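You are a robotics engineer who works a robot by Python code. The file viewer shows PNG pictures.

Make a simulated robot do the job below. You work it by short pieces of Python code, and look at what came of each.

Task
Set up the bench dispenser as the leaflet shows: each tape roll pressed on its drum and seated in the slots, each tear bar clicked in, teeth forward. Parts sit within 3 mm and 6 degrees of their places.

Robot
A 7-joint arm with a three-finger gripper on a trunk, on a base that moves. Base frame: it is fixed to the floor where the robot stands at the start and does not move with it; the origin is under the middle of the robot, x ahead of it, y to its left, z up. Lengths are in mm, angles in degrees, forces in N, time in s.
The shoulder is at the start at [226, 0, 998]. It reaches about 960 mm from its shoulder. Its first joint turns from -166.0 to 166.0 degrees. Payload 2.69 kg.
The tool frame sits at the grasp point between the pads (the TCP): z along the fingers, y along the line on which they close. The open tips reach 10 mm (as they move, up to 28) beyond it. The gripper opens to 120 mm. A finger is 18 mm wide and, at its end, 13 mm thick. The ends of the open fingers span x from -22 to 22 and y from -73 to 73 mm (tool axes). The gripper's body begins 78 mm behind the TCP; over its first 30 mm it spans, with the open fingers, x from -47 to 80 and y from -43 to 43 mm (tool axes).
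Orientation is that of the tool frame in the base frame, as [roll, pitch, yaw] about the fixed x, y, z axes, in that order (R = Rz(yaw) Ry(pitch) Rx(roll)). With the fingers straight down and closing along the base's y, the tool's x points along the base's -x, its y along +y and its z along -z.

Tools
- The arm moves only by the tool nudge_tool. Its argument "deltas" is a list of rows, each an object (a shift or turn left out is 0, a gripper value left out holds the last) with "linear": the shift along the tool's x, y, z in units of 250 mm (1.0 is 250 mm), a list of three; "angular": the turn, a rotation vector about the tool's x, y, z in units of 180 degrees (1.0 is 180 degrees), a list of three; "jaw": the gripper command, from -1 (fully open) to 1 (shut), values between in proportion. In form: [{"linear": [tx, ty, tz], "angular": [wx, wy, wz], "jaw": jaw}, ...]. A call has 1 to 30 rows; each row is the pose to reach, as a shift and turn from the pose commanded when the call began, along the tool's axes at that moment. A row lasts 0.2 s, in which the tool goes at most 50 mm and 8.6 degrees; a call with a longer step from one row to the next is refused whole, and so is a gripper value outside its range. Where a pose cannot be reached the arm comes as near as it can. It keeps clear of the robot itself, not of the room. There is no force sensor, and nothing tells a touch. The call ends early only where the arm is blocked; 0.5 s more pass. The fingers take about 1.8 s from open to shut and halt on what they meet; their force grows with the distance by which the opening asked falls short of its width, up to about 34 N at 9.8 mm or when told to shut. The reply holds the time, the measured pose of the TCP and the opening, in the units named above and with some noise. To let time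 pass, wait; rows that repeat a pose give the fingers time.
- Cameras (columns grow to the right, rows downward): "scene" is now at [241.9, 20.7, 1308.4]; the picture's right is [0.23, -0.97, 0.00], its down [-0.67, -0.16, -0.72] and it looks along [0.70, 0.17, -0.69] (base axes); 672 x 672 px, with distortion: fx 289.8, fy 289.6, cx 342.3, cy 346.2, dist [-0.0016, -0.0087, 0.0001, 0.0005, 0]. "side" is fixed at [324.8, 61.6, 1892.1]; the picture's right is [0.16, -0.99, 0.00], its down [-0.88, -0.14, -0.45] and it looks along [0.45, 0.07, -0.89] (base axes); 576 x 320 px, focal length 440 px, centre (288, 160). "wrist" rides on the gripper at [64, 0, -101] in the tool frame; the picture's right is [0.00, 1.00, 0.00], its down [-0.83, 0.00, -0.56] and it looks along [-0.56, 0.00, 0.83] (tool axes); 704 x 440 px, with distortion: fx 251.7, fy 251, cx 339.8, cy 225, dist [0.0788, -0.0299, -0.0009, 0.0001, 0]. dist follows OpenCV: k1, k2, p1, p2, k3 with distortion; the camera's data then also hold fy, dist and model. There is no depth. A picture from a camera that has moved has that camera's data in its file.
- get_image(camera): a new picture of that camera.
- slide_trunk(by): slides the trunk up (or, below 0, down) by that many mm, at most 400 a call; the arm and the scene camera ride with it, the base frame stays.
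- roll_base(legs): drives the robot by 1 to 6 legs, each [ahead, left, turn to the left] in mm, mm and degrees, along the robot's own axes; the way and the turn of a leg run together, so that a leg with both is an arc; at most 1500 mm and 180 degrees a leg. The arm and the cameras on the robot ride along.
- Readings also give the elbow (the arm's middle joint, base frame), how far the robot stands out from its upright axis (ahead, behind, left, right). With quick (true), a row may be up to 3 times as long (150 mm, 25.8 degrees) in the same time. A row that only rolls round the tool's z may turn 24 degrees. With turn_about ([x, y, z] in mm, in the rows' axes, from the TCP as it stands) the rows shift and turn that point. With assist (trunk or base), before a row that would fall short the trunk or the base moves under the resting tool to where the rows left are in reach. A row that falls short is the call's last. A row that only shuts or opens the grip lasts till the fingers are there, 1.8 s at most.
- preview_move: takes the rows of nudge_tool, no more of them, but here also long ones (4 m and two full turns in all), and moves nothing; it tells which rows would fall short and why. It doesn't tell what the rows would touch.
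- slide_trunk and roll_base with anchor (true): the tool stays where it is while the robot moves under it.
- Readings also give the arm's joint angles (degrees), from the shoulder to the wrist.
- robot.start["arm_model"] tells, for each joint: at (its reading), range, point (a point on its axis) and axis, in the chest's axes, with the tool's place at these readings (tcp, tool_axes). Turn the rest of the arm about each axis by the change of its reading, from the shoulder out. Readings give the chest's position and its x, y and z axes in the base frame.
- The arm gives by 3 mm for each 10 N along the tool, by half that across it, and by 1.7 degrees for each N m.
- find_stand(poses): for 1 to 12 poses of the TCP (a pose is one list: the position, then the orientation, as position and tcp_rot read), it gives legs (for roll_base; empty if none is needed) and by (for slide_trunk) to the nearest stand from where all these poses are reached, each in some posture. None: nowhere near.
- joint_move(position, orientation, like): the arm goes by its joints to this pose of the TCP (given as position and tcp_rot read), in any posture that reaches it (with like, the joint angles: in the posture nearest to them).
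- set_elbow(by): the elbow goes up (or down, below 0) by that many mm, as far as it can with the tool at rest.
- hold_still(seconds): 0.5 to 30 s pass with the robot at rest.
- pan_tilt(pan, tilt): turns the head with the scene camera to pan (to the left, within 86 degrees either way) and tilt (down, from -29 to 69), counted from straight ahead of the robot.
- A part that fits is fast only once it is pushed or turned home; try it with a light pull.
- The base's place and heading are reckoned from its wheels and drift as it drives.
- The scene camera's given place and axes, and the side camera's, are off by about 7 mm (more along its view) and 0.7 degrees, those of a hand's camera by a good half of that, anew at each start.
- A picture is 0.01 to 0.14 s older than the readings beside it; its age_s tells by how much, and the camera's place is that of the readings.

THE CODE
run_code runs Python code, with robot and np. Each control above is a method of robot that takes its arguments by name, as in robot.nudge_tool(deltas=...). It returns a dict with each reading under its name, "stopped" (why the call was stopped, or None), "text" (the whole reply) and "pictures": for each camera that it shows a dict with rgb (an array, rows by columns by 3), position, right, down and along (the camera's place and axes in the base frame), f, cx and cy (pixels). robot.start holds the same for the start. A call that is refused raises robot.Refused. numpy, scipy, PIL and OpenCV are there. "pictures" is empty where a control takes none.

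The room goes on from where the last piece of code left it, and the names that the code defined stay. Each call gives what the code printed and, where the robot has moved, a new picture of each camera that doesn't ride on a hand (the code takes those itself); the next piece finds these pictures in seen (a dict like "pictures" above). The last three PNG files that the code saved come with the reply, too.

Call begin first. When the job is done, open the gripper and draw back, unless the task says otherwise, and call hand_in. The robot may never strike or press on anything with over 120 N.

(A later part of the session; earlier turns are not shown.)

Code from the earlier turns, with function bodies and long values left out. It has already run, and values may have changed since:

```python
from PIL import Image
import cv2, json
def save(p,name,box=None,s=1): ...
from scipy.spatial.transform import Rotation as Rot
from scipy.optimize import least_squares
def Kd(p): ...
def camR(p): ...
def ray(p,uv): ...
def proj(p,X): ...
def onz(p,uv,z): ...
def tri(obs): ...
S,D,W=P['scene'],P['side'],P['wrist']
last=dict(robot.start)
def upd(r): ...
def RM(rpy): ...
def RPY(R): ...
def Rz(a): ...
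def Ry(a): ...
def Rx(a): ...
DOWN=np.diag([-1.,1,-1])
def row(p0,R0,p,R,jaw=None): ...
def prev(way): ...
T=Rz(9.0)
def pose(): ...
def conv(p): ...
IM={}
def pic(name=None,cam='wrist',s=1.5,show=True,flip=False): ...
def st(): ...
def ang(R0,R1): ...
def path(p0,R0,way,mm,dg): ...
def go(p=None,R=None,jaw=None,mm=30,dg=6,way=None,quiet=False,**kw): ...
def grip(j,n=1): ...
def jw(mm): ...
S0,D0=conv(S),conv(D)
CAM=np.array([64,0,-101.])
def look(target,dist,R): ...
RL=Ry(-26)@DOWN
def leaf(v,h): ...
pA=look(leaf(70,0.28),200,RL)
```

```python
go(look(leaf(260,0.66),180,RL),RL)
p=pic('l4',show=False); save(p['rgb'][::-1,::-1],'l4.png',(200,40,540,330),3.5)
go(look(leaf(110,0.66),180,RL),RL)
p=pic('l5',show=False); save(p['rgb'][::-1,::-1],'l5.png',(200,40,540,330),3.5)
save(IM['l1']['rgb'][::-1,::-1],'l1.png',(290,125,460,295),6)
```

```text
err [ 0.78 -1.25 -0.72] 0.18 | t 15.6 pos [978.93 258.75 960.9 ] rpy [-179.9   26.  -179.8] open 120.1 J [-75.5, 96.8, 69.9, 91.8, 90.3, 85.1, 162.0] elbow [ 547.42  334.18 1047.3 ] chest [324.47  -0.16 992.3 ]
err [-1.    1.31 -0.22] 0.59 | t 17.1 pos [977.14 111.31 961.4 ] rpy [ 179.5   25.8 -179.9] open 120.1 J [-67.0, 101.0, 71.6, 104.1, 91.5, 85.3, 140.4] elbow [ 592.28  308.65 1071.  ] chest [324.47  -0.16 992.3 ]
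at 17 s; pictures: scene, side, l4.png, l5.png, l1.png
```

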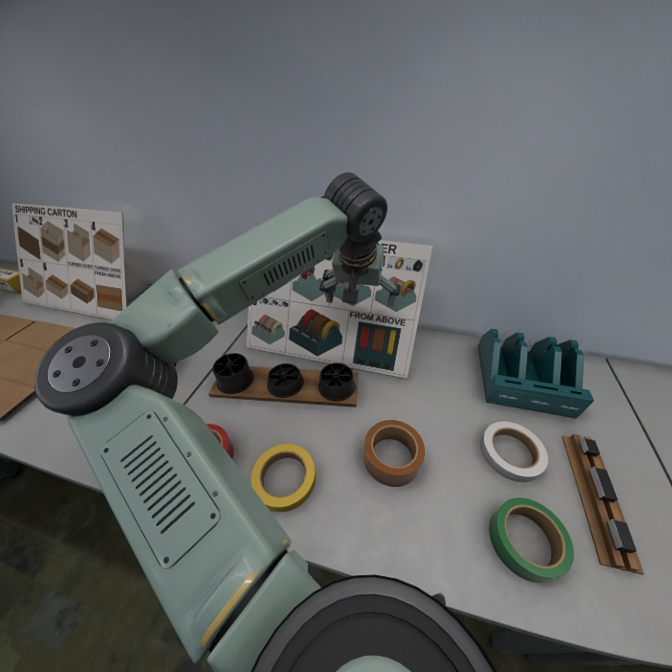

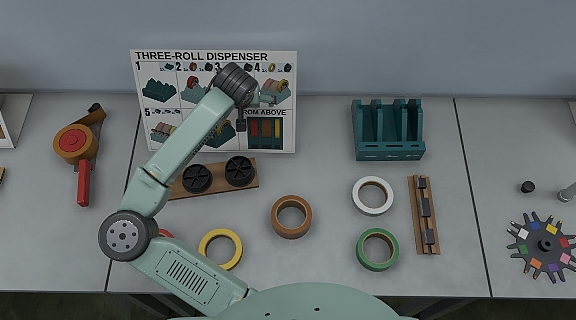

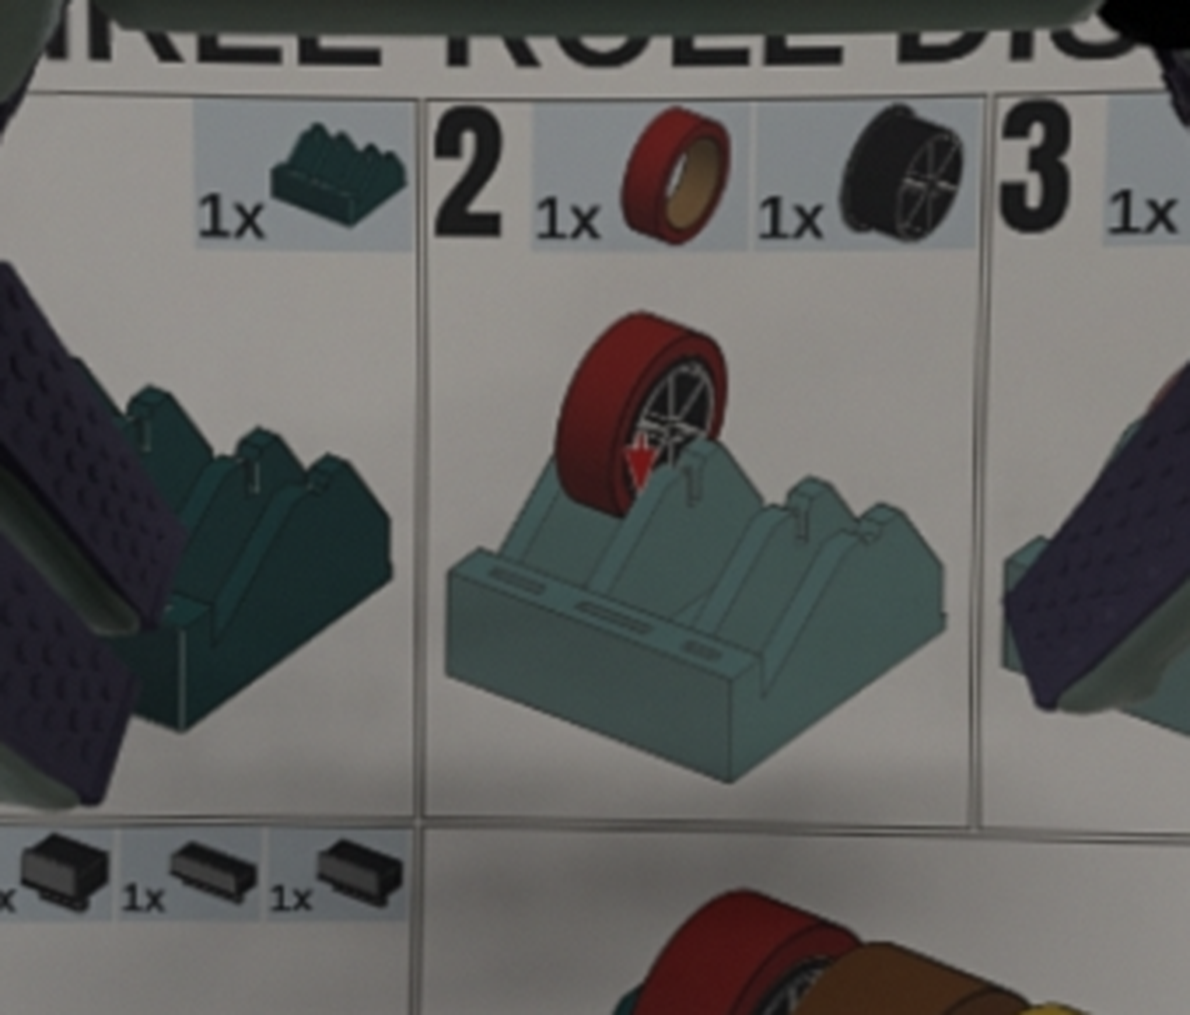

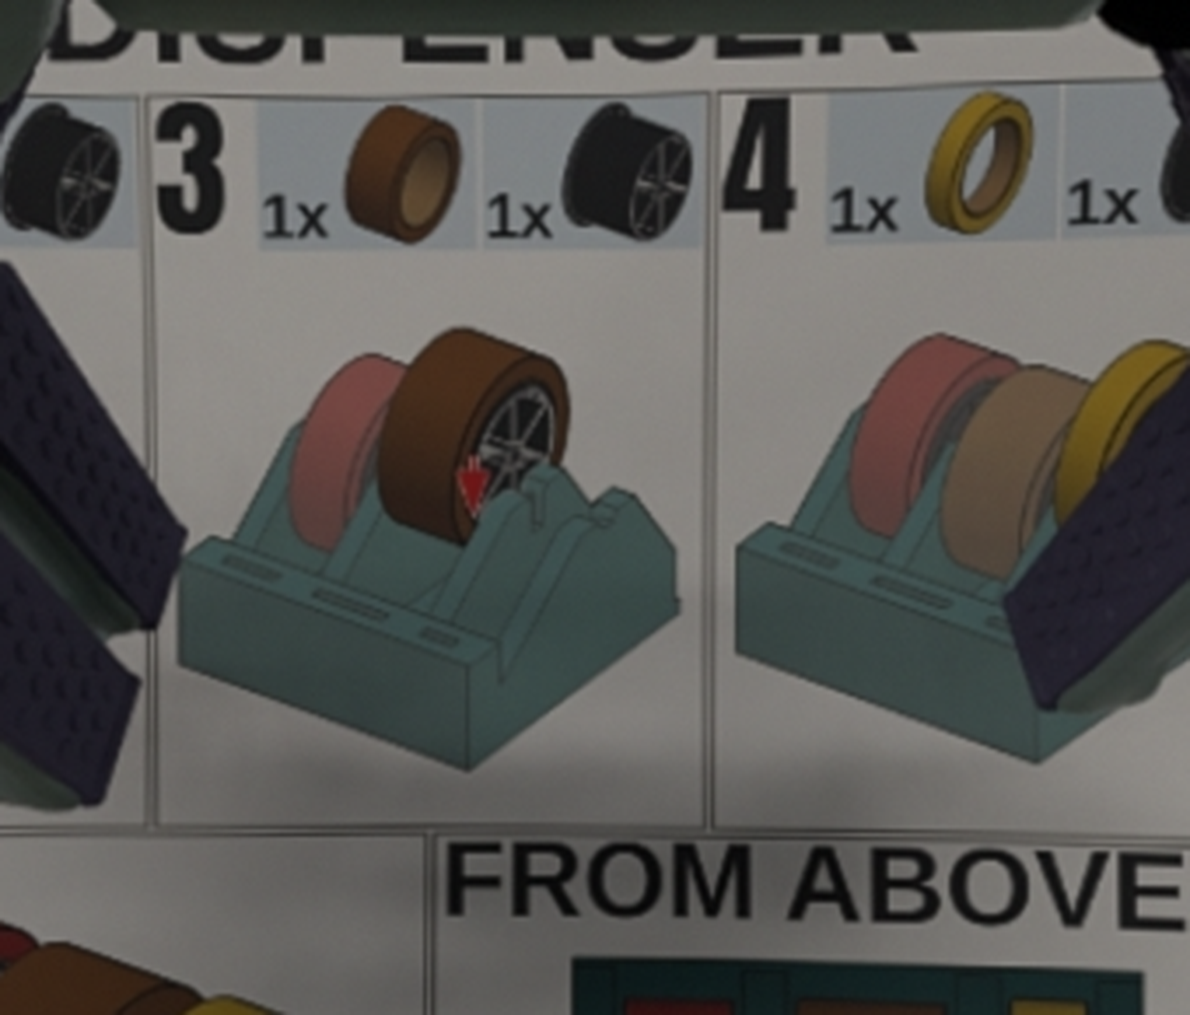

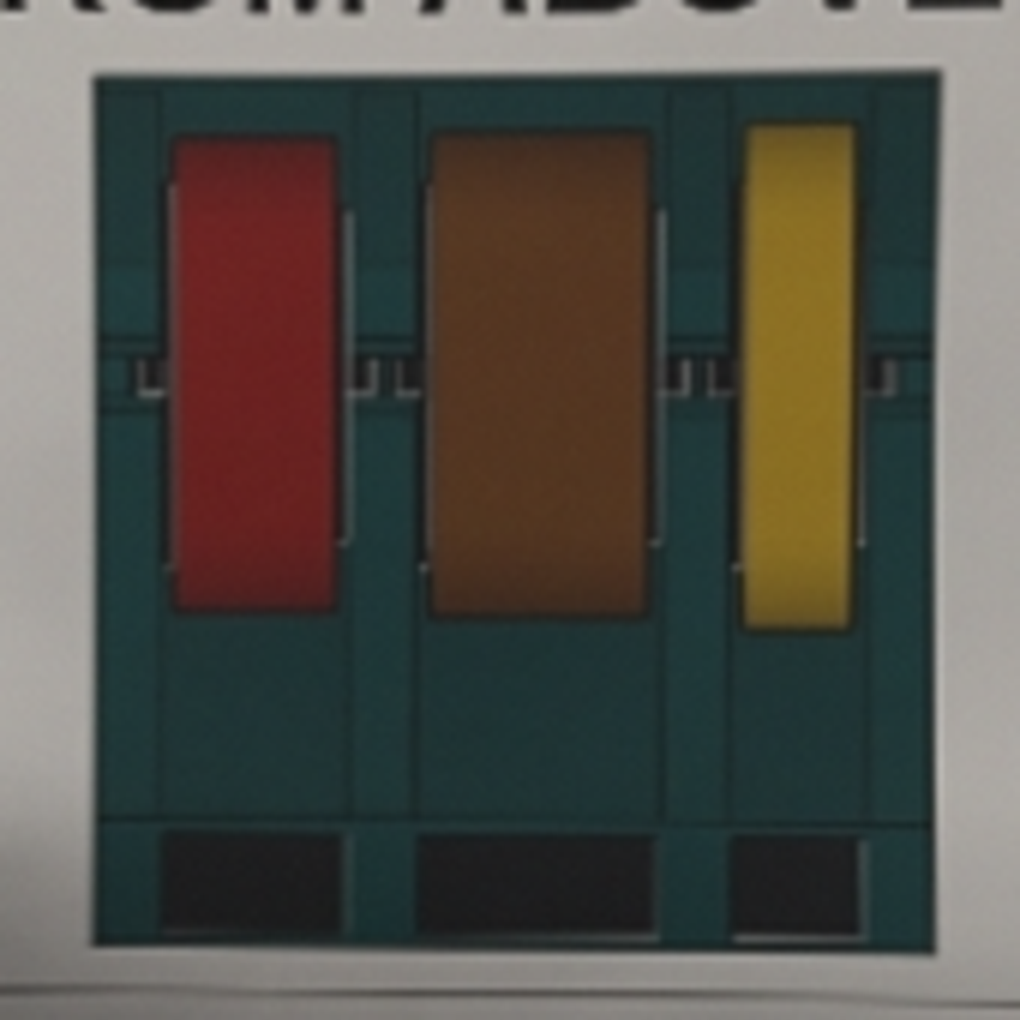

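```python
for k,p in IM.items():
    t,R=p['tcp']; print(k,R.T@(p['position']-t),Rot.from_matrix(R.T@camR(p)).as_euler('xyz',degrees=True),p['age_s'])
L=[]
for i in range(10):
    p=pic(); t,R=p['tcp']
    L.append(np.r_[t,RPY(R)%360,p['position'],Rot.from_matrix(camR(p)).as_euler('xyz',degrees=True)])
L=np.array(L);print(L);print(L.std(0))
print(last['time_s'])
```

```text
d1 [  62.9     1.11 -101.7 ] [-33.66  -0.13  89.65] 0.052
d2 [  65.4     0.31 -102.39] [-33.77   0.01  89.82] 0.036
l1 [  64.74    0.07 -102.45] [-33.68   0.11  89.67] 0.022
l2 [  64.19   -1.21 -101.36] [-33.57  -0.03  89.79] 0.04
l3 [  64.4    -0.34 -100.08] [-33.71   0.1   89.71] 0.041
l4 [  63.45   -0.25 -101.49] [-33.71  -0.04  89.78] 0.025
l5 [ 62.81  -1.16 -99.57] [-33.71   0.06  89.81] 0.043
[[ 977.14  111.31  961.4   179.5    25.8   180.1   877.27  109.11 1023.7   120.49   -0.42   90.52]
 [ 977.14  111.31  961.4   179.5    25.8   180.1   877.27  109.11 1023.7   120.49   -0.42   90.52]
 [ 977.14  111.31  961.4   179.5    25.8   180.1   877.27  109.11 1023.7   120.49   -0.42   90.52]
 [ 977.14  111.31  961.4   179.5    25.8   180.1   877.27  109.11 1023.7   120.49   -0.42   90.52]
 [ 977.14  111.31  961.4   179.5    25.8   180.1   877.27  109.11 1023.7   120.49   -0.42   90.52]
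 [ 977.14  111.31  961.4   179.5    25.8   180.1   877.27  109.11 1023.7   120.49   -0.42   90.52]
 [ 977.14  111.31  961.4   179.5    25.8   180.1   877.27  109.11 1023.7   120.49   -0.42   90.52]
 [ 977.14  111.31  961.4   179.5    25.8   180.1   877.27  109.11 1023.7   120.49   -0.42   90.52]
 [ 977.14  111.31  961.4   179.5    25.8   180.1   877.27  109.11 1023.7   120.49   -0.42   90.52]
 [ 977.14  111.31  961.4   179.5    25.8   180.1   877.27  109.11 1023.7   120.49   -0.42   90.52]]
[0. 0. 0. 0. 0. 0. 0. 0. 0. 0. 0. 0.]
17.1
at 17 s; pictures: none, as the robot has not moved
```

```python
r=robot.get_image(camera='wrist');print({k:v for k,v in r.items() if k!='pictures'})
L=[]
for i in range(10):
    upd(robot.hold_still(seconds=0.5))
    p=pic(); t,R=p['tcp']
    L.append(np.r_[t,RPY(R)%360,p['position'],Rot.from_matrix(camR(p)).as_euler('xyz',degrees=True),R.T@(p['position']-t),T.T@np.array(last['chest position'])])
L=np.array(L);print(L);print(L.std(0));print(L.mean(0))
print(last['text'])
```

```text
{'stopped': None, 'text': 'taken', 'taken': ''}
[[ 977.3   111.69  961.5   179.6    25.8   180.1   876.47  110.45 1024.2   120.44   -0.2    90.32   63.5    -0.36 -100.34  324.47   -0.16  992.3 ]
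 [ 977.3   111.69  961.5   179.5    25.8   180.    876.47  110.45 1024.2   120.44   -0.19   90.32   63.5    -0.37 -100.34  324.47   -0.16  992.3 ]
 [ 977.3   111.69  961.5   179.5    25.8   180.    876.47  110.45 1024.2   120.45   -0.2    90.31   63.5    -0.37 -100.34  324.47   -0.16  992.3 ]
 [ 977.3   111.69  961.5   179.5    25.8   180.    876.47  110.45 1024.2   120.45   -0.2    90.32   63.5    -0.37 -100.34  324.47   -0.16  992.3 ]
 [ 977.3   111.69  961.5   179.5    25.8   180.    876.47  110.45 1024.2   120.45   -0.2    90.32   63.5    -0.37 -100.34  324.47   -0.16  992.3 ]
 [ 977.3   111.69  961.5   179.5    25.8   180.    876.47  110.45 1024.2   120.45   -0.2    90.32   63.5    -0.37 -100.34  324.47   -0.16  992.3 ]
 [ 977.3   111.69  961.5   179.5    25.8   180.    876.47  110.45 1024.2   120.45   -0.2    90.32   63.5    -0.37 -100.34  324.47   -0.16  992.3 ]
 [ 977.3   111.69  961.5   179.5    25.8   180.    876.47  110.45 1024.2   120.45   -0.2    90.31   63.5    -0.37 -100.34  324.47   -0.16  992.3 ]
 [ 977.3   111.69  961.5   179.5    25.8   180.    876.47  110.45 1024.2   120.44   -0.19   90.31   63.5    -0.37 -100.34  324.47   -0.16  992.3 ]
 [ 977.3   111.69  961.5   179.5    25.8   180.    876.47  110.45 1024.2   120.45   -0.2    90.31   63.5    -0.37 -100.34  324.47   -0.16  992.3 ]]
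[0.   0.   0.   0.03 0.   0.03 0.   0.   0.   0.   0.   0.   0.   0.   0.   0.   0.   0.  ]
[ 977.3   111.69  961.5   179.51   25.8   180.01  876.47  110.45 1024.2   120.45   -0.2    90.32   63.5    -0.37 -100.34  324.47   -0.16  992.3 ]
taken
at 22 s; pictures: scene, side
```

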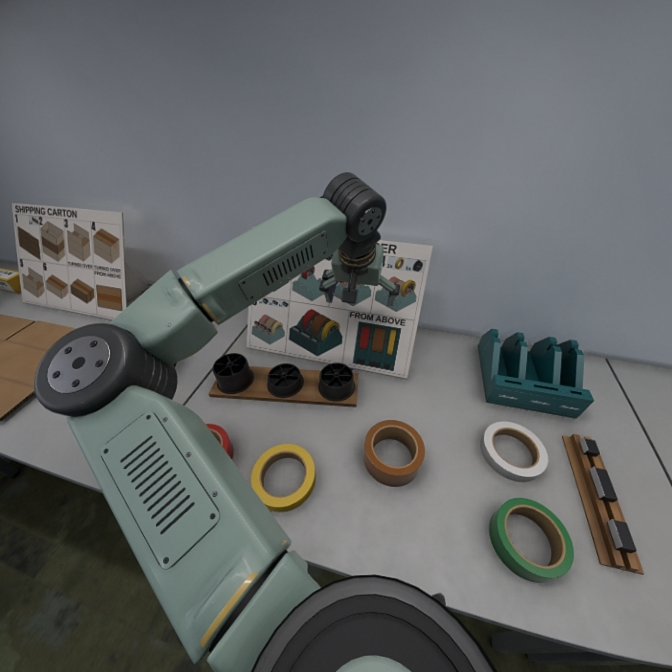

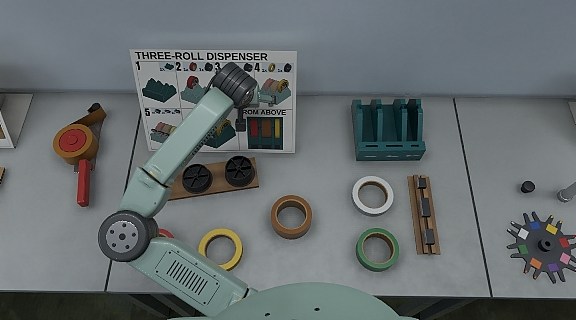

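```python
CMD=list(pose()); LOG=[]
def resync():
    global LOG
    CMD[0],CMD[1]=pose(); LOG=[]
def go(p=None,R=None,jaw=None,mm=30,dg=6,way=None,quiet=False,hold=0,log=True,**kw):
    if way is None: way=[(CMD[0].copy() if p is None else np.array(p,float),CMD[1].copy() if R is None else R)]
    pts=path(CMD[0],CMD[1],way,mm,dg); pts+= [pts[-1]]*hold
    ok=True
    while pts:
        ch,pts=pts[:30],pts[30:]
        r=upd(robot.nudge_tool(deltas=[row(CMD[0],CMD[1],a,b,jaw) for a,b in ch],**kw))
        CMD[0],CMD[1]=ch[-1][0].copy(),ch[-1][1].copy()
        if r.get('stopped') or 'short' in r['text']:
            print(r['text']); resync(); ok=False; break
    p1,R1=pose()
    if ok and log: LOG.append((CMD[0].copy(),CMD[1].copy(),p1,R1))
    if not quiet: print('err',p1-way[-1][0],np.degrees(Rot.from_matrix(R1@way[-1][1].T).as_rotvec()),end=' | '); st()
    return ok
def pic(name=None,cam='wrist',s=1.5,show=True,flip=False):
    r=robot.get_image(camera=cam); p=conv(r['pictures'][cam]); p['tcp']=pose(); p['cmd']=(CMD[0].copy(),CMD[1].copy()); p['opening']=last['opening']; p['J']=last['joint angles']
    if name:
        IM[name]=p
        if show: save(p['rgb'][::-1,::-1] if flip else p,name+'.png',None,s)
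    return p
tg=leaf(170,0.52)
views=[]
for yaw,pit,roll,d in [(0,0,0,260),(25,0,0,260),(25,15,-30,260),(0,20,-40,250),(-20,10,-20,260),(-25,-10,20,270),(0,-15,35,270),(15,-12,0,300),(0,15,30,240),(0,0,0,330)]:
    R=Rz(yaw)@Ry(-26+pit)@DOWN
    al=R@np.array([-0.5567,0,0.8307])
    R=Rot.from_rotvec(al*np.radians(roll)).as_matrix()@R
    views.append((look(tg,d,R),R)); print(views[-1][0],R[:,2])
prev(views)
```

```text
[887.14 170.   964.31] [ 0.44  0.   -0.9 ]
[898.67 118.03 964.31] [ 0.4   0.19 -0.9 ]
[919.31 125.97 994.11] [ 0.34 -0.15 -0.93]
[924.76 168.03 995.05] [ 0.2  -0.36 -0.91]
[907.16 206.36 984.77] [ 0.21 -0.28 -0.94]
[881.66 231.06 945.55] [ 0.62 -0.08 -0.78]
[864.24 171.76 933.32] [ 0.68  0.32 -0.66]
[843.57 125.37 949.73] [ 0.59  0.16 -0.79]
[923.31 171.53 979.93] [ 0.24  0.28 -0.93]
[826.63 170.   999.49] [ 0.44  0.   -0.9 ]
would fall short: row 6, 7 (row 6: joint 7 at its end (1 is at the shoulder); short by 33.0 mm and 30.0 degrees; another posture of the arm reaches the last pose; with assist the robot looks for a place from which the rows are in reach)
at 22 s; pictures: scene, side
```

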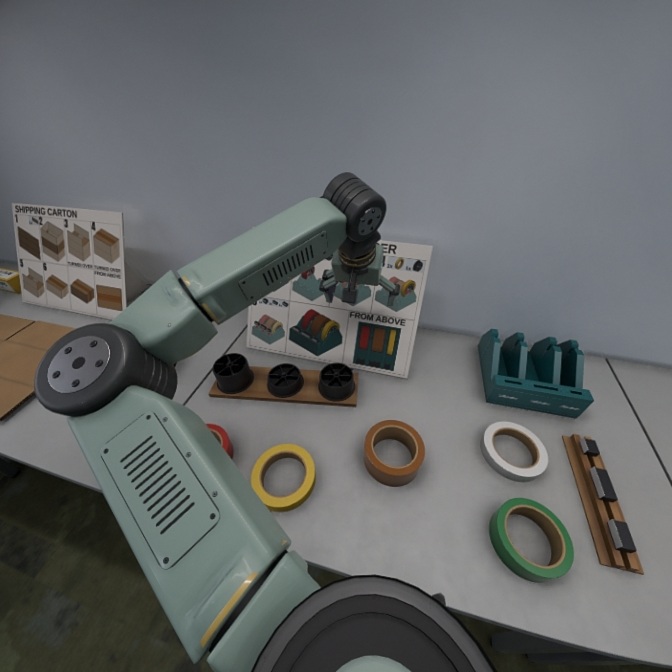

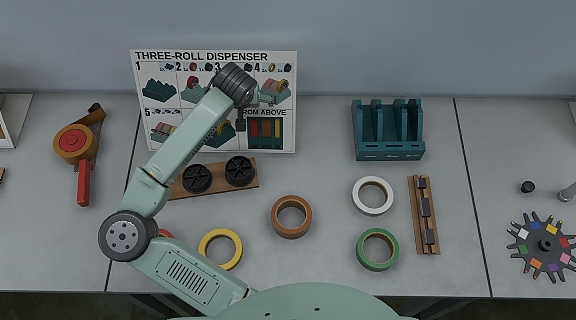

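```python
views=[]
for yaw,pit,roll,d in [(0,0,0,260),(25,0,0,260),(25,15,-30,260),(0,20,-40,250),(-20,10,-45,260),(-25,-10,-20,270),(0,-15,0,270),(25,-12,20,280),(20,15,15,240),(0,0,-70,270),(10,10,-90,270),(0,0,0,330)]:
    R=Rz(yaw)@Ry(-26+pit)@DOWN
    al=R@np.array([-0.5567,0,0.8307])
    R=Rot.from_rotvec(al*np.radians(roll)).as_matrix()@R
    views.append((look(tg,d,R),R))
r=prev(views)
if 'every row' in r['text']:
    for i,(p,R) in enumerate(views):
        if not go(p,R,hold=2): break
        pic('c%d'%i,show=False)
    M=np.vstack([np.hstack([IM['c%d'%(3*j+i)]['rgb'] for i in range(3)]) for j in range(4)])
    save(M,'m.png',None,0.7)
```

```text
every row is in reach
err [ 1.36 -0.81 -2.71] [-0.09 -0.2  -0.34] | t 23.5 pos [888.51 169.19 961.6 ] rpy [-179.9   26.2  179.7] open 120.1 J [-83.7, 96.8, 65.1, 116.6, 87.4, 87.4, 144.9] elbow [ 497.13  350.35 1049.3 ] chest [323.88  -0.67 990.2 ]
err [-0.31  0.19 -0.71] [ 0.   -0.22 -0.04] | t 24.9 pos [898.35 118.22 963.6 ] rpy [-179.9   26.2 -155. ] open 120.1 J [-74.2, 106.1, 69.6, 118.3, 91.0, 91.5, 108.5] elbow [ 551.12  319.22 1102.7 ] chest [323.7   -0.54 990.2 ]
err [ 1.32  0.57 -1.01] [-0.32 -0.15 -0.04] | t 26.6 pos [920.63 126.54 993.1 ] rpy [-158.9    6.3 -130.3] open 120.1 J [-74.0, 99.9, 64.3, 104.2, 77.2, 90.2, 96.3] elbow [ 555.5   328.34 1067.8 ] chest [323.78  -0.66 990.2 ]
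err [ 2.45  0.7  -0.35] [-0.1   0.   -0.28] | t 27.9 pos [927.21 168.73 994.7 ] rpy [-155.6   -1.2 -148. ] open 120.1 J [-71.5, 95.1, 62.3, 88.8, 69.0, 98.3, 122.8] elbow [ 566.35  330.98 1037.1 ] chest [323.77  -0.76 990.2 ]
err [ 1.91 -0.45 -1.02] [-0.26 -0.34 -0.47] | t 29.3 pos [909.12 204.7  984.3 ] rpy [-146.8    5.4 -164.3] open 120.1 J [-75.1, 87.6, 58.0, 86.6, 67.0, 100.3, 146.0] elbow [548.18 339.63 994.8 ] chest [323.88  -0.67 990.2 ]
STOPPED: stopped in row 8: the arm was blocked; the commanded pose is now the measured one
time_s: 31.8
position: [834.5, 363.8, 946.7]
tcp_rot: [-157.2, 33.6, -176.0]
opening: 120.1
joint angles: [-73.8, 62.8, 37.6, 104.3, 91.6, 108.0, 173.0]
elbow: [481.4, 394.1, 851.7]
joints allow a turn about the tool's z of: [0.0, -340.0]
trunk travel left (down, up): [-567.0, 46.0]
robot x, y, heading: [197.1, 28.4, 8.8]
stands out: [727.0, 306.0, 401.0, 306.0]
chest position: [319.9, 50.0, 990.1]
chest axes: [[0.988, 0.1544, 0.0001], [-0.1544, 0.988, 0.0], [-0.0001, 0.0, 1.0]]
head pan, tilt: [13.5, 43.6]
stopped in row 8: the arm was blocked; the commanded pose is now the measured one
err [ 0.36 -0.38  1.15] [-0.38 -0.83  0.06] | t 31.8 pos [881.14 228.78 946.7 ] rpy [-157.2   33.6  175. ] open 120.1 J [-73.8, 62.8, 37.6, 104.3, 91.6, 108.0, 173.0] elbow [537.12 313.94 851.7 ] chest [323.78  -0.66 990.1 ]
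Traceback (most recent call last):
  File "code12", line 13, in <module>
    M=np.vstack([np.hstack([IM['c%d'%(3*j+i)]['rgb'] for i in range(3)]) for j in range(4)])
                            ~~^^^^^^^^^^^^^^^
KeyError: 'c5'
at 32 s; pictures: scene, side
```

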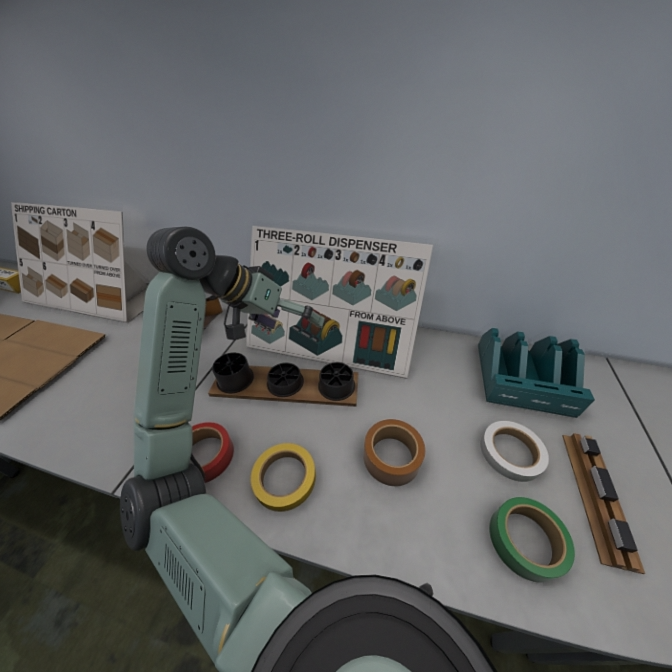

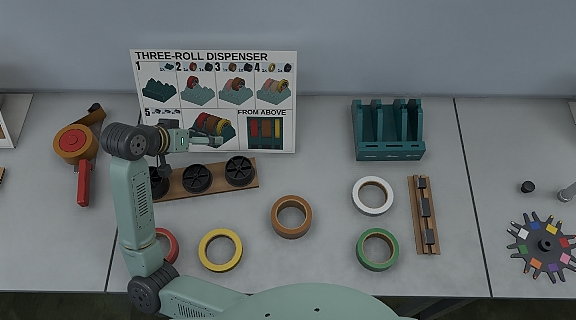

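```python
go(CMD[0]+[0,0,20],CMD[1]@Rz(-35))
r=upd(robot.set_elbow(by=220)); st(); resync()
p=pic('s1',cam='side',show=False)
save(np.hstack([D0['rgb'][140:310,100:330],p['rgb'][140:310,100:330]]),'m.png',None,3)
```

```text
err [ 2.04  0.08 -0.4 ] [0.22 0.3  0.2 ] | t 33.8 pos [883.17 228.86 966.3 ] rpy [-143.2   15.4 -151.6] open 120.1 J [-80.1, 71.4, 46.2, 102.9, 83.2, 99.7, 137.1] elbow [510.9  338.24 900.2 ] chest [323.53  -0.32 990.4 ]
t 35.6 pos [883.37 228.83 966.3 ] rpy [-143.    15.4 -151.5] open 120.1 J [-98.4, 110.4, 82.5, 102.9, 43.3, 61.0, 156.4] elbow [ 411.33  339.84 1118.4 ] chest [323.63  -0.33 990.8 ]
at 36 s; pictures: scene, side, m.png
```

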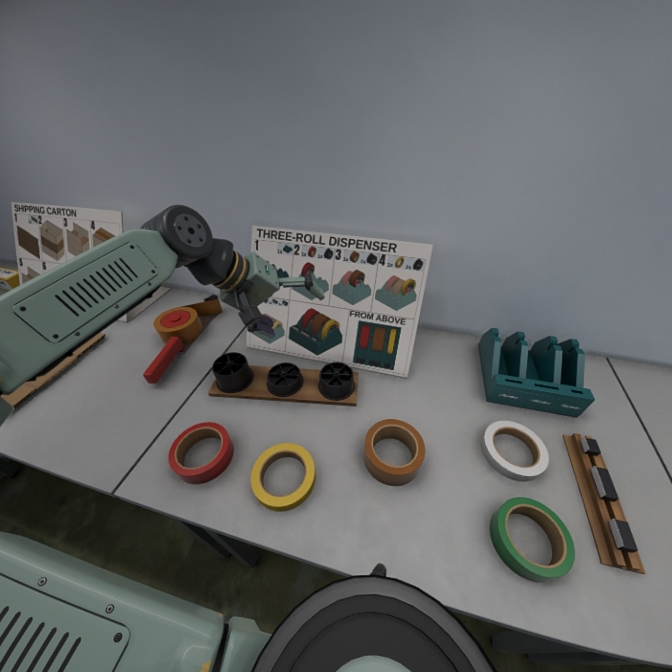

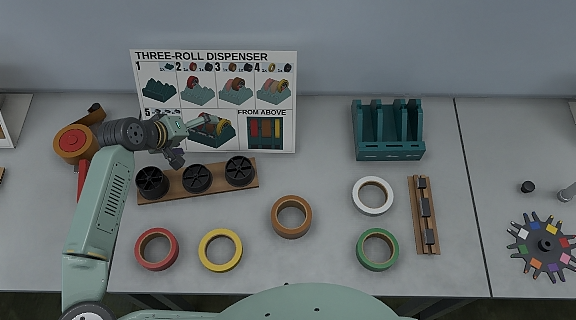

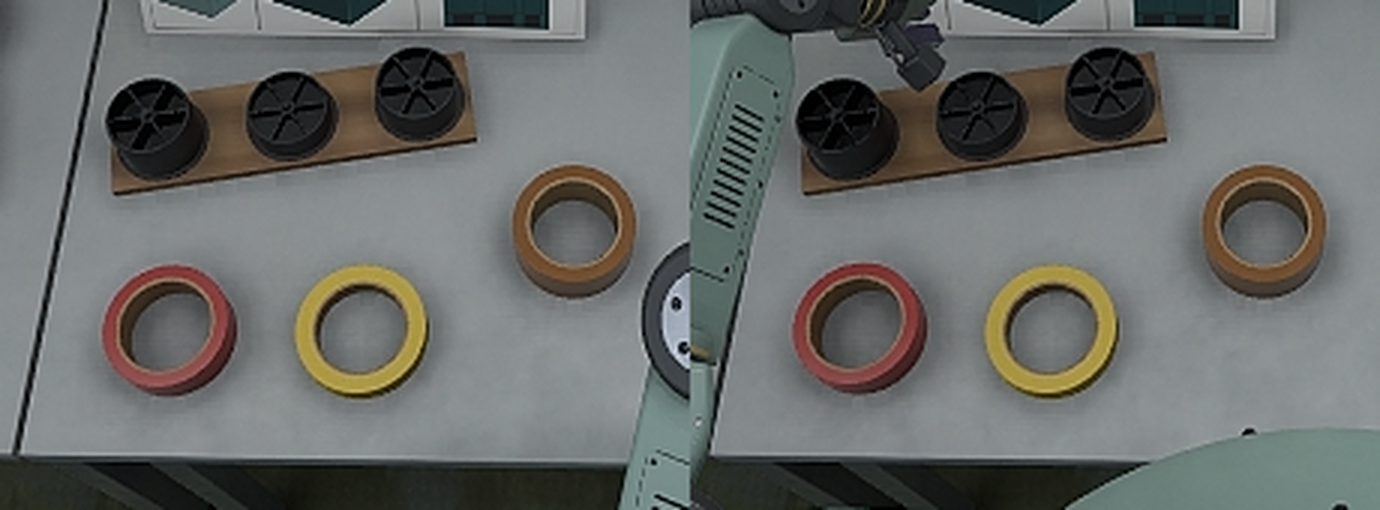

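```python
def shift(a,b,box):
    x0,y0,x1,y1=box
    A=cv2.cvtColor(a[y0:y1,x0:x1],cv2.COLOR_RGB2GRAY).astype(np.float32);B=cv2.cvtColor(b[y0:y1,x0:x1],cv2.COLOR_RGB2GRAY).astype(np.float32)
    w=np.eye(2,3,dtype=np.float32)
    return cv2.findTransformECC(A,B,w,cv2.MOTION_TRANSLATION)[1][:,2]
print('red',shift(D0['rgb'],IM['s1']['rgb'],(131,224,184,276)),'yellow',shift(D0['rgb'],IM['s1']['rgb'],(194,224,248,276)))
AM=robot.start['arm_model']; Q0=np.array(AM['at']); LIM=np.array(AM['range']); AP=np.array(AM['point']); AX=np.array(AM['axis']); AX/=np.linalg.norm(AX,axis=1)[:,None]
def chest(): return T.T@np.array(last['chest position']),T.T@np.array(last['chest axes']).T
def fk(q,ch=None):
    c,C=ch or chest()
    R=C.copy();t=c.copy();pts=[];axs=[]
    for i in range(7):
        pts.append(R@AP[i]+t);axs.append(R@AX[i])
        Ri=Rot.from_rotvec(AX[i]*np.radians(q[i]-Q0[i])).as_matrix()
        t=t+R@(AP[i]-Ri@AP[i]);R=R@Ri
    return R@np.array(AM['tcp'])+t,R@np.array(AM['tool_axes']).T,np.array(pts),np.array(axs)
def ik(q,p,R,ch=None,n=12):
    q=np.array(q,float)
    for _ in range(n):
        t,Rt,pts,axs=fk(q,ch)
        e=np.r_[(p-t)/300,Rot.from_matrix(R@Rt.T).as_rotvec()]
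        if np.linalg.norm(e)<1e-4:break
        J=np.vstack([np.cross(axs,t-pts).T/300,axs.T])
        q+=np.degrees(J.T@np.linalg.solve(J@J.T+1e-4*np.eye(6),e))
    return q,np.linalg.norm(e)
def predict(way,q=None,start=None,ch=None,verbose=True):
    q=np.array(last['joint angles'] if q is None else q,float)
    s=start or CMD
    mm=1e9;ez=1e9;worst=None
    for w in way:
        for p,R in path(s[0],s[1],[w],30,6):
            q,e=ik(q,p,R,ch)
            m=np.minimum(q-LIM[:,0],LIM[:,1]-q)
            if e>0.01: m[3]=-99
            if m.min()<mm: mm=m.min();worst=int(m.argmin())+1
            ez=min(ez,fk(q,ch)[2][3][2])
        s=w
        if verbose: print('  q',np.round(q),'elbow',np.round(fk(q,ch)[2][3]))
    return mm,worst,ez,q
t,R,pts,_=fk(last['joint angles']);print(t,pose()[0],ang(R,pose()[1]),pts[3])
_go=go
def go(p=None,R=None,way=None,margin=6,**kw):
    if way is None: way=[(CMD[0].copy() if p is None else np.array(p,float),CMD[1].copy() if R is None else R)]
    way=[(np.array(a,float),b) for a,b in way]
    q=np.array(last['joint angles']); now=np.minimum(q-LIM[:,0],LIM[:,1]-q).min()
    m,w,ez,q=predict(way,verbose=False)
    if m<min(margin,now-1) or ez<930:
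        raise RuntimeError(f'not moved: margin {m:.0f} on joint {w}, elbow z {ez:.0f}, q {np.round(q)}')
    return _go(way=way,**kw)
print(predict([views[i] for i in (9,10,11,7,8)]))
```

```text
red [ 0.1  -0.77] yellow [ 0.   -0.01]
[881.68 228.73 966.98] [883.37 228.83 966.3 ] 0.10305900310416283 [ 409.87  336.81 1120.66]
  q [-104.  109.   84.  116.   35.   41.  132.] elbow [ 374.  336. 1115.]
  q [-106.  121.   85.  121.   26.   26.  107.] elbow [ 375.  305. 1178.]
  q [-108.  130.   70.  122.   56.   59.  157.] elbow [ 375.  265. 1232.]
  q [-78. 166.  97. 132.  78.  41. 106.] elbow [ 478.   82. 1339.]
  q [-65. 142. 103.  98.  53.  72. 148.] elbow [ 552.  191. 1270.]
(np.float64(-41.91367589106005), 2, np.float64(1113.9563682582827), array([-64.89, 142.03, 103.29,  97.76,  52.81,  72.37, 148.12]))
at 36 s; pictures: none, as the robot has not moved
```

```python
r=upd(robot.set_elbow(by=-70)); st(); resync()
print(predict([views[i] for i in (9,10,11)]))
for i in (9,10,11):
    if not go(*views[i],hold=2): break
    pic('c%d'%i,show=False)
```

```text
t 36.5 pos [883.27 228.84 966.6 ] rpy [-143.1   15.2 -151.5] open 120.1 J [-95.5, 97.5, 72.8, 103.0, 57.7, 71.0, 147.2] elbow [ 424.49  358.41 1051.4 ] chest [325.51  -1.24 991.5 ]
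  q [-102.   95.   75.  116.   55.   52.  117.] elbow [ 386.  356. 1029.]
  q [-104.  106.   78.  122.   54.   36.   84.] elbow [ 378.  342. 1096.]
  q [-100.  115.   65.  123.   69.   73.  149.] elbow [ 399.  320. 1155.]
(np.float64(9.45716230366287), 2, np.float64(1029.249437703654), array([-100.46,  114.54,   64.87,  122.56,   68.94,   73.28,  149.17]))
err [-0.52 -1.08 -0.88] [-0.08 -0.35 -0.25] | t 38.2 pos [879.   166.04 970.2 ] rpy [-125.3   -1.8 -128.9] open 120.1 J [-101.6, 93.8, 74.5, 116.5, 55.1, 52.4, 117.4] elbow [ 386.06  359.94 1025.8 ] chest [325.5   -1.34 991.4 ]
err [-1.32 -0.8  -0.22] [-0.04  0.07  0.2 ] | t 39.7 pos [896.11 146.22 993.2 ] rpy [-125.1  -21.1 -106.9] open 120.1 J [-103.6, 106.2, 77.9, 121.5, 53.6, 35.5, 84.2] elbow [ 381.13  341.58 1099.7 ] chest [324.94   0.27 990.7 ]
err [-0.89  0.52 -2.29] [ 0.09 -0.3  -0.46] | t 43.7 pos [825.74 170.52 997.2 ] rpy [179.9  26.3 179.5] open 120.1 J [-97.6, 109.3, 62.4, 122.6, 72.6, 78.7, 147.4] elbow [ 409.74  334.93 1120.1 ] chest [324.58  -0.08 989.3 ]
at 44 s; pictures: scene, side
```

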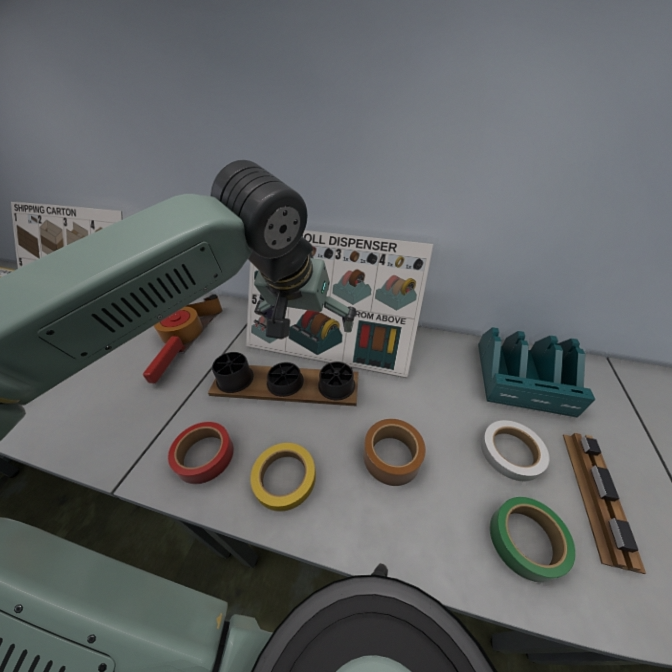

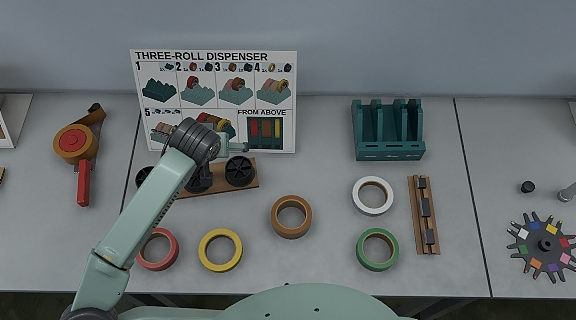

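```python
names=['c0','c1','c2','c3','c4','c9','c10','c11','l1','l2','l3','l4','l5']
# gripper mask (given in the flipped 2x picture)
mk=np.full((880,1408),255,np.uint8)
for poly in [[(60,0),(1408,0),(1408,45),(1230,55),(1320,300),(1280,370),(1190,385),(1080,495),(980,505),(955,420),(1070,262),(1105,250),(1035,115),(460,115),(395,215),(420,220),(520,380),(500,540),(440,560),(370,545),(240,450),(140,435),(95,380),(150,290),(200,80),(80,35)]]:
    cv2.fillPoly(mk,[np.array(poly)],0)
MASK=cv2.resize(mk,(704,440),interpolation=cv2.INTER_NEAREST)[::-1,::-1].copy()
sift=cv2.SIFT_create(contrastThreshold=0.02)
F={}
for n in names:
    g=cv2.cvtColor(IM[n]['rgb'],cv2.COLOR_RGB2GRAY); g=cv2.normalize(g,None,0,255,cv2.NORM_MINMAX)
    kp,de=sift.detectAndCompute(g,MASK); F[n]=(np.array([k.pt for k in kp])-0.25,de)
bf=cv2.BFMatcher(); MT=[]
for i,a in enumerate(names):
    for b in names[i+1:]:
        ms=[m for m,k in bf.knnMatch(F[a][1],F[b][1],k=2) if m.distance<0.7*k.distance]
        if len(ms)<10: continue
        A=F[a][0][[m.queryIdx for m in ms]];B=F[b][0][[m.trainIdx for m in ms]]
        ra=ray(IM[a],A)@camR(IM[a]);rb=ray(IM[b],B)@camR(IM[b])
        H,inl=cv2.findHomography(ra[:,:2]/ra[:,2:],rb[:,:2]/rb[:,2:],cv2.RANSAC,1.2/251)
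        if H is None or inl.sum()<12: continue
        k=inl.ravel()>0; MT.append((a,b,ra[k],rb[k]))
print([(a,b,len(x)) for a,b,x,y in MT])
Rrel=Rot.from_matrix([IM[n]['tcp'][1].T@camR(IM[n]) for n in IM if n[0] in 'cld']).mean().as_matrix()
prel=np.mean([IM[n]['tcp'][1].T@(IM[n]['position']-IM[n]['tcp'][0]) for n in IM if n[0] in 'cld'],0)
print(Rrel,prel)
def toolpose(p):
    # mean of the two noisy readings (TCP and camera)
    R2=camR(p)@Rrel.T; t1,R1=p['tcp']
    R=Rot.from_matrix([R1,R2,R2]).mean().as_matrix()
    return (t1+p['position']-R@prel)/2,R
TP={n:toolpose(IM[n]) for n in names}
def unpack(x):
    Rc=Rrel@Rot.from_rotvec(np.radians(x[3:6])).as_matrix();pc=prel+x[:3]
    nn=np.array([-1,x[6],x[7]]);nn/=np.linalg.norm(nn)
    cams={}
    for i,n in enumerate(names):
        d=x[9+6*i:15+6*i];t,R=TP[n]
        R=Rot.from_rotvec(np.radians(d[3:])).as_matrix()@R;t=t+d[:3]
        cams[n]=(t+R@pc,R@Rc)
    return cams,nn,np.array([1000+x[8],170,890.]),pc,Rc
def res(x):
    cams,nn,P0,_,_=unpack(x);out=[]
    for a,b,ra,rb in MT:
        oa,Ra=cams[a];ob,Rb=cams[b]
        v=ra@Ra.T;X=oa+v*(((P0-oa)@nn)/(v@nn))[:,None]
        Y=(X-ob)@Rb
        out.append(((Y[:,:2]/Y[:,2:]-rb[:,:2]/rb[:,2:])*251/0.6).ravel())
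    d=x[9:].reshape(-1,6)
    out+= [(d[:,:3]/0.5).ravel(),(d[:,3:]/0.12).ravel(),x[:3]/3,x[3:6]/0.4]
    return np.concatenate(out)
x0=np.zeros(9+6*len(names));x0[7]=0.58
s=least_squares(res,x0,loss='soft_l1')
print('cam offset',s.x[:6],'plane',s.x[6:9],'rms',np.std(s.fun)*0.6)
print('sd',np.sqrt(np.diag(np.linalg.inv(s.jac.T@s.jac)))[:6])
print(s.x[9:].reshape(-1,6))
```

```text
[('c0', 'c1', 150), ('c0', 'c2', 121), ('c0', 'c3', 132), ('c0', 'c4', 139), ('c0', 'c9', 206), ('c0', 'c10', 187), ('c0', 'c11', 159), ('c0', 'l1', 63), ('c0', 'l2', 50), ('c0', 'l3', 44), ('c0', 'l4', 149), ('c0', 'l5', 118), ('c1', 'c2', 176), ('c1', 'c3', 104), ('c1', 'c4', 90), ('c1', 'c9', 173), ('c1', 'c10', 181), ('c1', 'c11', 114), ('c1', 'l1', 77), ('c1', 'l2', 68), ('c1', 'l3', 14), ('c1', 'l4', 110), ('c1', 'l5', 136), ('c2', 'c3', 231), ('c2', 'c4', 129), ('c2', 'c9', 169), ('c2', 'c10', 222), ('c2', 'c11', 104), ('c2', 'l1', 68), ('c2', 'l2', 70), ('c2', 'l3', 19), ('c2', 'l4', 76), ('c2', 'l5', 113), ('c3', 'c4', 179), ('c3', 'c9', 164), ('c3', 'c10', 206), ('c3', 'c11', 95), ('c3', 'l1', 63), ('c3', 'l2', 55), ('c3', 'l3', 15), ('c3', 'l4', 73), ('c3', 'l5', 92), ('c4', 'c9', 143), ('c4', 'c10', 100), ('c4', 'c11', 99), ('c4', 'l1', 54), ('c4', 'l2', 51), ('c4', 'l3', 44), ('c4', 'l4', 82), ('c4', 'l5', 79), ('c9', 'c10', 238), ('c9', 'c11', 207), ('c9', 'l1', 105), ('c9', 'l2', 79), ('c9', 'l3', 42), ('c9', 'l4', 136), ('c9', 'l5', 146), ('c10', 'c11', 200), ('c10', 'l1', 85), ('c10', 'l2', 75), ('c10', 'l3', 30), ('c10', 'l4', 118), ('c10', 'l5', 148), ('c11', 'l1', 39), ('c11', 'l2', 31), ('c11', 'l3', 23), ('c11', 'l4', 98), ('c11', 'l5', 96), ('l1', 'l2', 57), ('l1', 'l3', 26), ('l1', 'l4', 71), ('l1', 'l5', 94), ('l2', 'l3', 35), ('l2', 'l4', 62), ('l2', 'l5', 99), ('l3',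 'l4', 93), ('l3', 'l5', 56), ('l4', 'l5', 168)]
[[ 0.   -0.83 -0.56]
 [ 1.    0.    0.  ]
 [-0.   -0.56  0.83]] [  64.03   -0.34 -101.21]
cam offset [-0.82  1.95  3.03  0.28 -0.14  0.33] plane [  0.02   0.58 -11.65] rms 30.093905516589096
sd [0.6  0.36 0.85 0.07 0.07 0.11]
[[-0.36  0.04  0.46 -0.   -0.01 -0.01]
 [ 0.74  0.08 -0.65 -0.06 -0.01  0.06]
 [-0.2  -0.19 -0.04 -0.01  0.06  0.  ]
 [ 0.07 -0.25 -0.04 -0.01  0.04 -0.03]
 [-0.82 -0.07 -0.09  0.01 -0.1   0.13]
 [-0.7   0.39  0.04 -0.02 -0.   -0.06]
 [ 0.35 -0.01 -0.1   0.    0.02 -0.05]
 [ 0.34 -0.5   0.96  0.04  0.02 -0.03]
 [ 0.42  0.41  0.03  0.01 -0.02  0.05]
 [-0.56  0.2  -0.22 -0.02  0.   -0.05]
 [ 0.24 -0.28  0.   -0.1  -0.26 -0.12]
 [-0.18  0.8   0.16 -0.    0.1   0.03]
 [ 0.31 -0.35 -0.15  0.08 -0.02 -0.01]]
at 44 s; pictures: none, as the robot has not moved
```

```python
r_=res(s.x);k=0;MT2=[]
for a,b,ra,rb in MT:
    e=np.linalg.norm(r_[k:k+2*len(ra)].reshape(-1,2),axis=1)*0.6;k+=2*len(ra)
    g=e<1.0
    if g.sum()>10: MT2.append((a,b,ra[g],rb[g]))
MT=MT2
s=least_squares(res,s.x,loss='soft_l1')
print('cam offset',s.x[:6],'plane',s.x[6:9],'rms',np.std(s.fun)*0.6)
_,_,_,PC,RC=unpack(s.x); print(PC)
def cal(p,tp=None):
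    t,R=tp or toolpose(p); q=dict(p); M=R@RC
    q['position']=t+R@PC;q['right'],q['down'],q['along']=M.T; q['tool']=(t,R); return q
def draw(p,polys,name,box=None,s=3,flip=True,pts=None,gain=1):
    im=np.clip(p['rgb'].astype(float)*gain,0,255).astype(np.uint8)
    H,Wd=im.shape[:2]
    if flip: im=im[::-1,::-1]
    x0,y0,x1,y1=box or (0,0,Wd,H)
    im=cv2.resize(np.ascontiguousarray(im[y0:y1,x0:x1]),None,fx=s,fy=s,interpolation=cv2.INTER_CUBIC)
    cols=[(255,60,60),(60,255,60),(80,160,255),(255,255,0),(255,0,255),(0,255,255)]
    def f(uv):
        if flip: uv=np.array([Wd-1,H-1])-uv
        return (uv-[x0,y0]+0.5)*s-0.5
    for i,P_ in enumerate(polys):
        P_=np.array(P_,float)
        if len(P_)>1:
            P_=np.vstack([np.linspace(P_[j],P_[j+1],6) for j in range(len(P_)-1)]) if len(P_)<30 else P_
            cv2.polylines(im,[np.round(f(proj(p,P_))*16).astype(np.int32)],False,cols[i%6],1,cv2.LINE_AA,4)
        else:
            cv2.circle(im,tuple(np.round(f(proj(p,P_))[0]*16).astype(int)),48,cols[i%6],1,cv2.LINE_AA,4)
    if pts is not None:
        for q in f(np.array(pts,float)): cv2.circle(im,tuple(np.round(q*16).astype(int)),20,(0,255,255),-1,cv2.LINE_AA,4)
    if name: Image.fromarray(im).save(name)
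    return im
def unf(xy,s=2,box=(0,0)):
    # pixel in a flipped, enlarged crop -> raw pixel
    return np.array([703,439])-((np.array(xy,float)+0.5)/s-0.5+np.array(box[:2]))
p=cal(IM['l3'],(np.zeros(3),np.eye(3)))
def pad(x0,x1,y): return [[x0,y,10],[x1,y,10],[x1,y,-28],[x0,y,-28],[x0,y,10]]
draw(p,[pad(-9,9,-60),pad(4,22,60),pad(-22,-4,60)],'m.png',None,2,gain=2)
```

```text
cam offset [-0.83  1.95  3.01  0.29 -0.15  0.31] plane [  0.02   0.58 -11.54] rms 0.29307849420499105
[ 63.2    1.61 -98.21]
at 44 s; pictures: m.png
```

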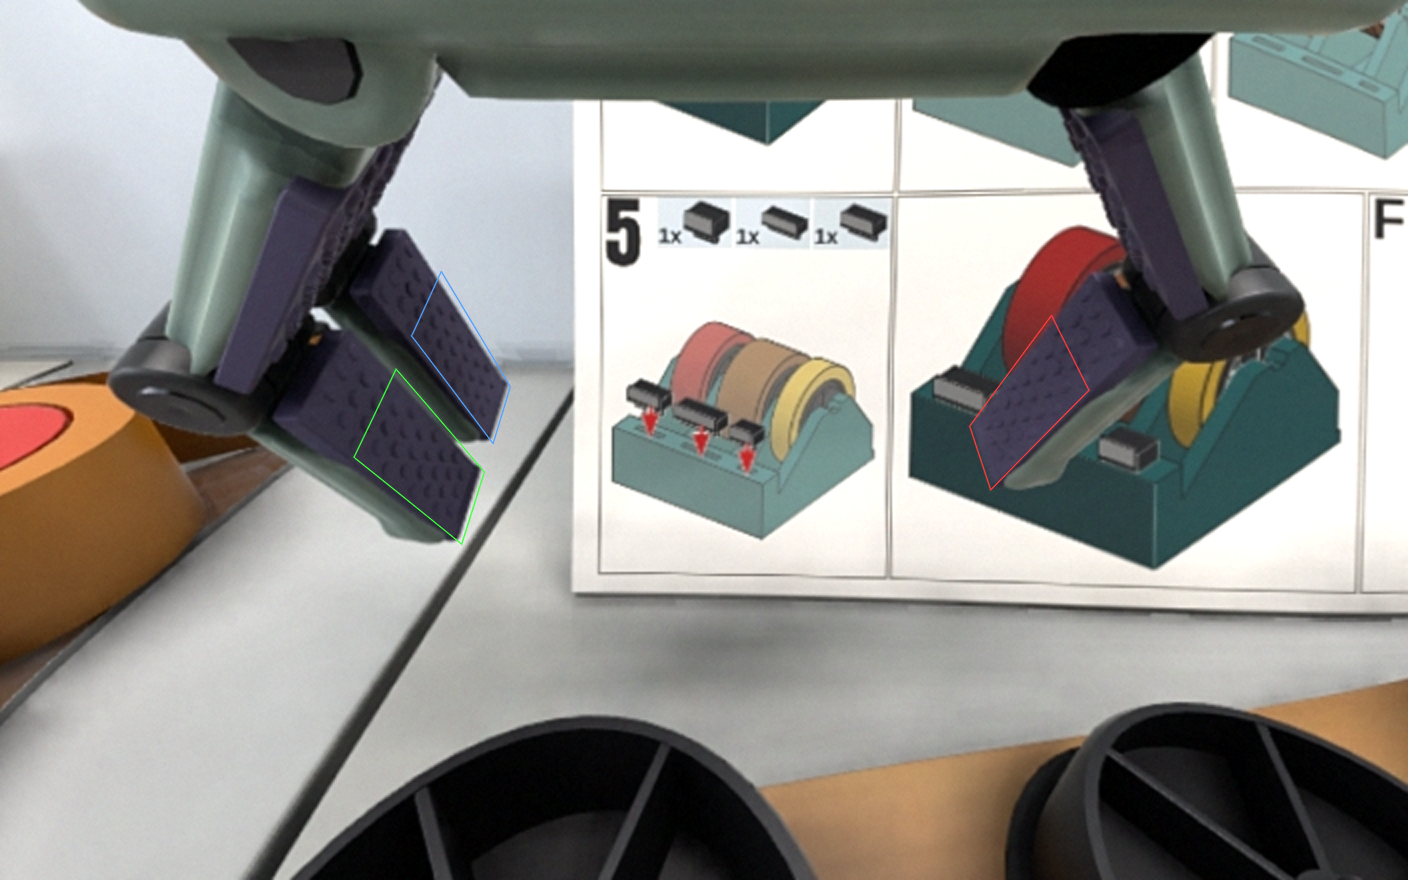

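```python
def snap(name,show=True,s=2,gain=1):
    p=cal(pic(name,show=False)); IM[name]=p
    if show: draw(p,[],name+'.png',None,s,gain=gain)
    return p
R90=Rz(90)@DOWN
R45=Rz(45)@DOWN
print(predict([([850,150,900],R45),([850,200,900],R90),([830,330,900],R90),([650,330,900],R90),([650,190,900],R90),([730,0,900],R90)]))
go([860,140,900],R45,hold=2); snap('m1',gain=1.5)
go([845,250,890],R90,hold=2); snap('m2',gain=1.5)
go([830,370,900],R90,hold=2); snap('m3',gain=1.5)
```

```text
q [-78. 118.  87. 109.  63.  84. 105.] elbow [ 524.  304. 1158.]
  q [-82. 123.  93. 105.  59.  79.  70.] elbow [ 504.  295. 1183.]
  q [-88. 119.  95.  94.  62.  84.  87.] elbow [ 469.  316. 1159.]
  q [-122.  121.   83.  119.   60.   81.   93.] elbow [ 294.  280. 1177.]
  q [-122.  126.   72.  137.   53.   75.   74.] elbow [ 303.  259. 1211.]
  q [-87. 144.  77. 135.  41.  61.  48.] elbow [ 471.  204. 1284.]
(np.float64(-19.6414638512845), 2, np.float64(1134.6549018926214), array([-86.72, 143.64,  76.74, 135.39,  41.06,  61.46,  47.69]))
Traceback (most recent call last):
  File "code18", line 9, in <module>
    go([860,140,900],R45,hold=2); snap('m1',gain=1.5)
    ~~^^^^^^^^^^^^^^^^^^^^^^^^^^
  File "code14", line 49, in go
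    raise RuntimeError(f'not moved: margin {m:.0f} on joint {w}, elbow z {ez:.0f}, q {np.round(q)}')
RuntimeError: not moved: margin 6 on joint 2, elbow z 1135, q [-76. 118.  88. 108.  63.  84. 104.]
at 44 s; pictures: none, as the robot has not moved
```

```python
def elbow(z):
    d=z-last['elbow'][2]
    if abs(d)>12: upd(robot.set_elbow(by=float(d)))
    print('elbow ->',end=' ');st()
elbow(1030)
go([860,140,900],R45,hold=2); snap('m1',gain=1.5)
go([845,250,890],R90,hold=2); snap('m2',gain=1.5)
go([830,370,900],R90,hold=2); snap('m3',gain=1.5)
```

```text
elbow -> t 44.8 pos [825.43 170.47 997.1 ] rpy [-180.    26.3  179.6] open 120.1 J [-89.0, 94.5, 55.7, 123.2, 82.5, 94.6, 143.6] elbow [ 462.11  358.12 1042.4 ] chest [323.93  -0.38 992.7 ]
err [-0.23 -0.08 -0.3 ] [ 0.14 -0.   -0.1 ] | t 47.0 pos [859.77 139.92 899.7 ] rpy [ 179.9    0.1 -135.1] open 120.1 J [-74.1, 103.4, 77.7, 108.2, 73.4, 97.1, 98.4] elbow [ 554.31  325.29 1079.8 ] chest [323.71   0.16 988.7 ]
err [ 0.33 -0.57 -0.4 ] [ 0.   0.1 -0.3] | t 49.2 pos [845.33 249.43 889.6 ] rpy [179.9   0.  -90.3] open 120.1 J [-83.7, 104.6, 81.7, 102.0, 74.1, 94.9, 70.1] elbow [ 497.63  341.36 1084.6 ] chest [323.83   0.25 988.6 ]
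err [-0.24 -0.25 -1.2 ] [-0.1  0.2 -0.3] | t 50.7 pos [829.76 369.75 898.8 ] rpy [179.8  -0.1 -90.3] open 120.1 J [-87.8, 103.5, 82.5, 87.8, 76.6, 97.8, 88.4] elbow [ 475.03  346.96 1078.8 ] chest [323.91   0.13 988.6 ]
at 51 s; pictures: scene, side, m1.png, m2.png, m3.png
```

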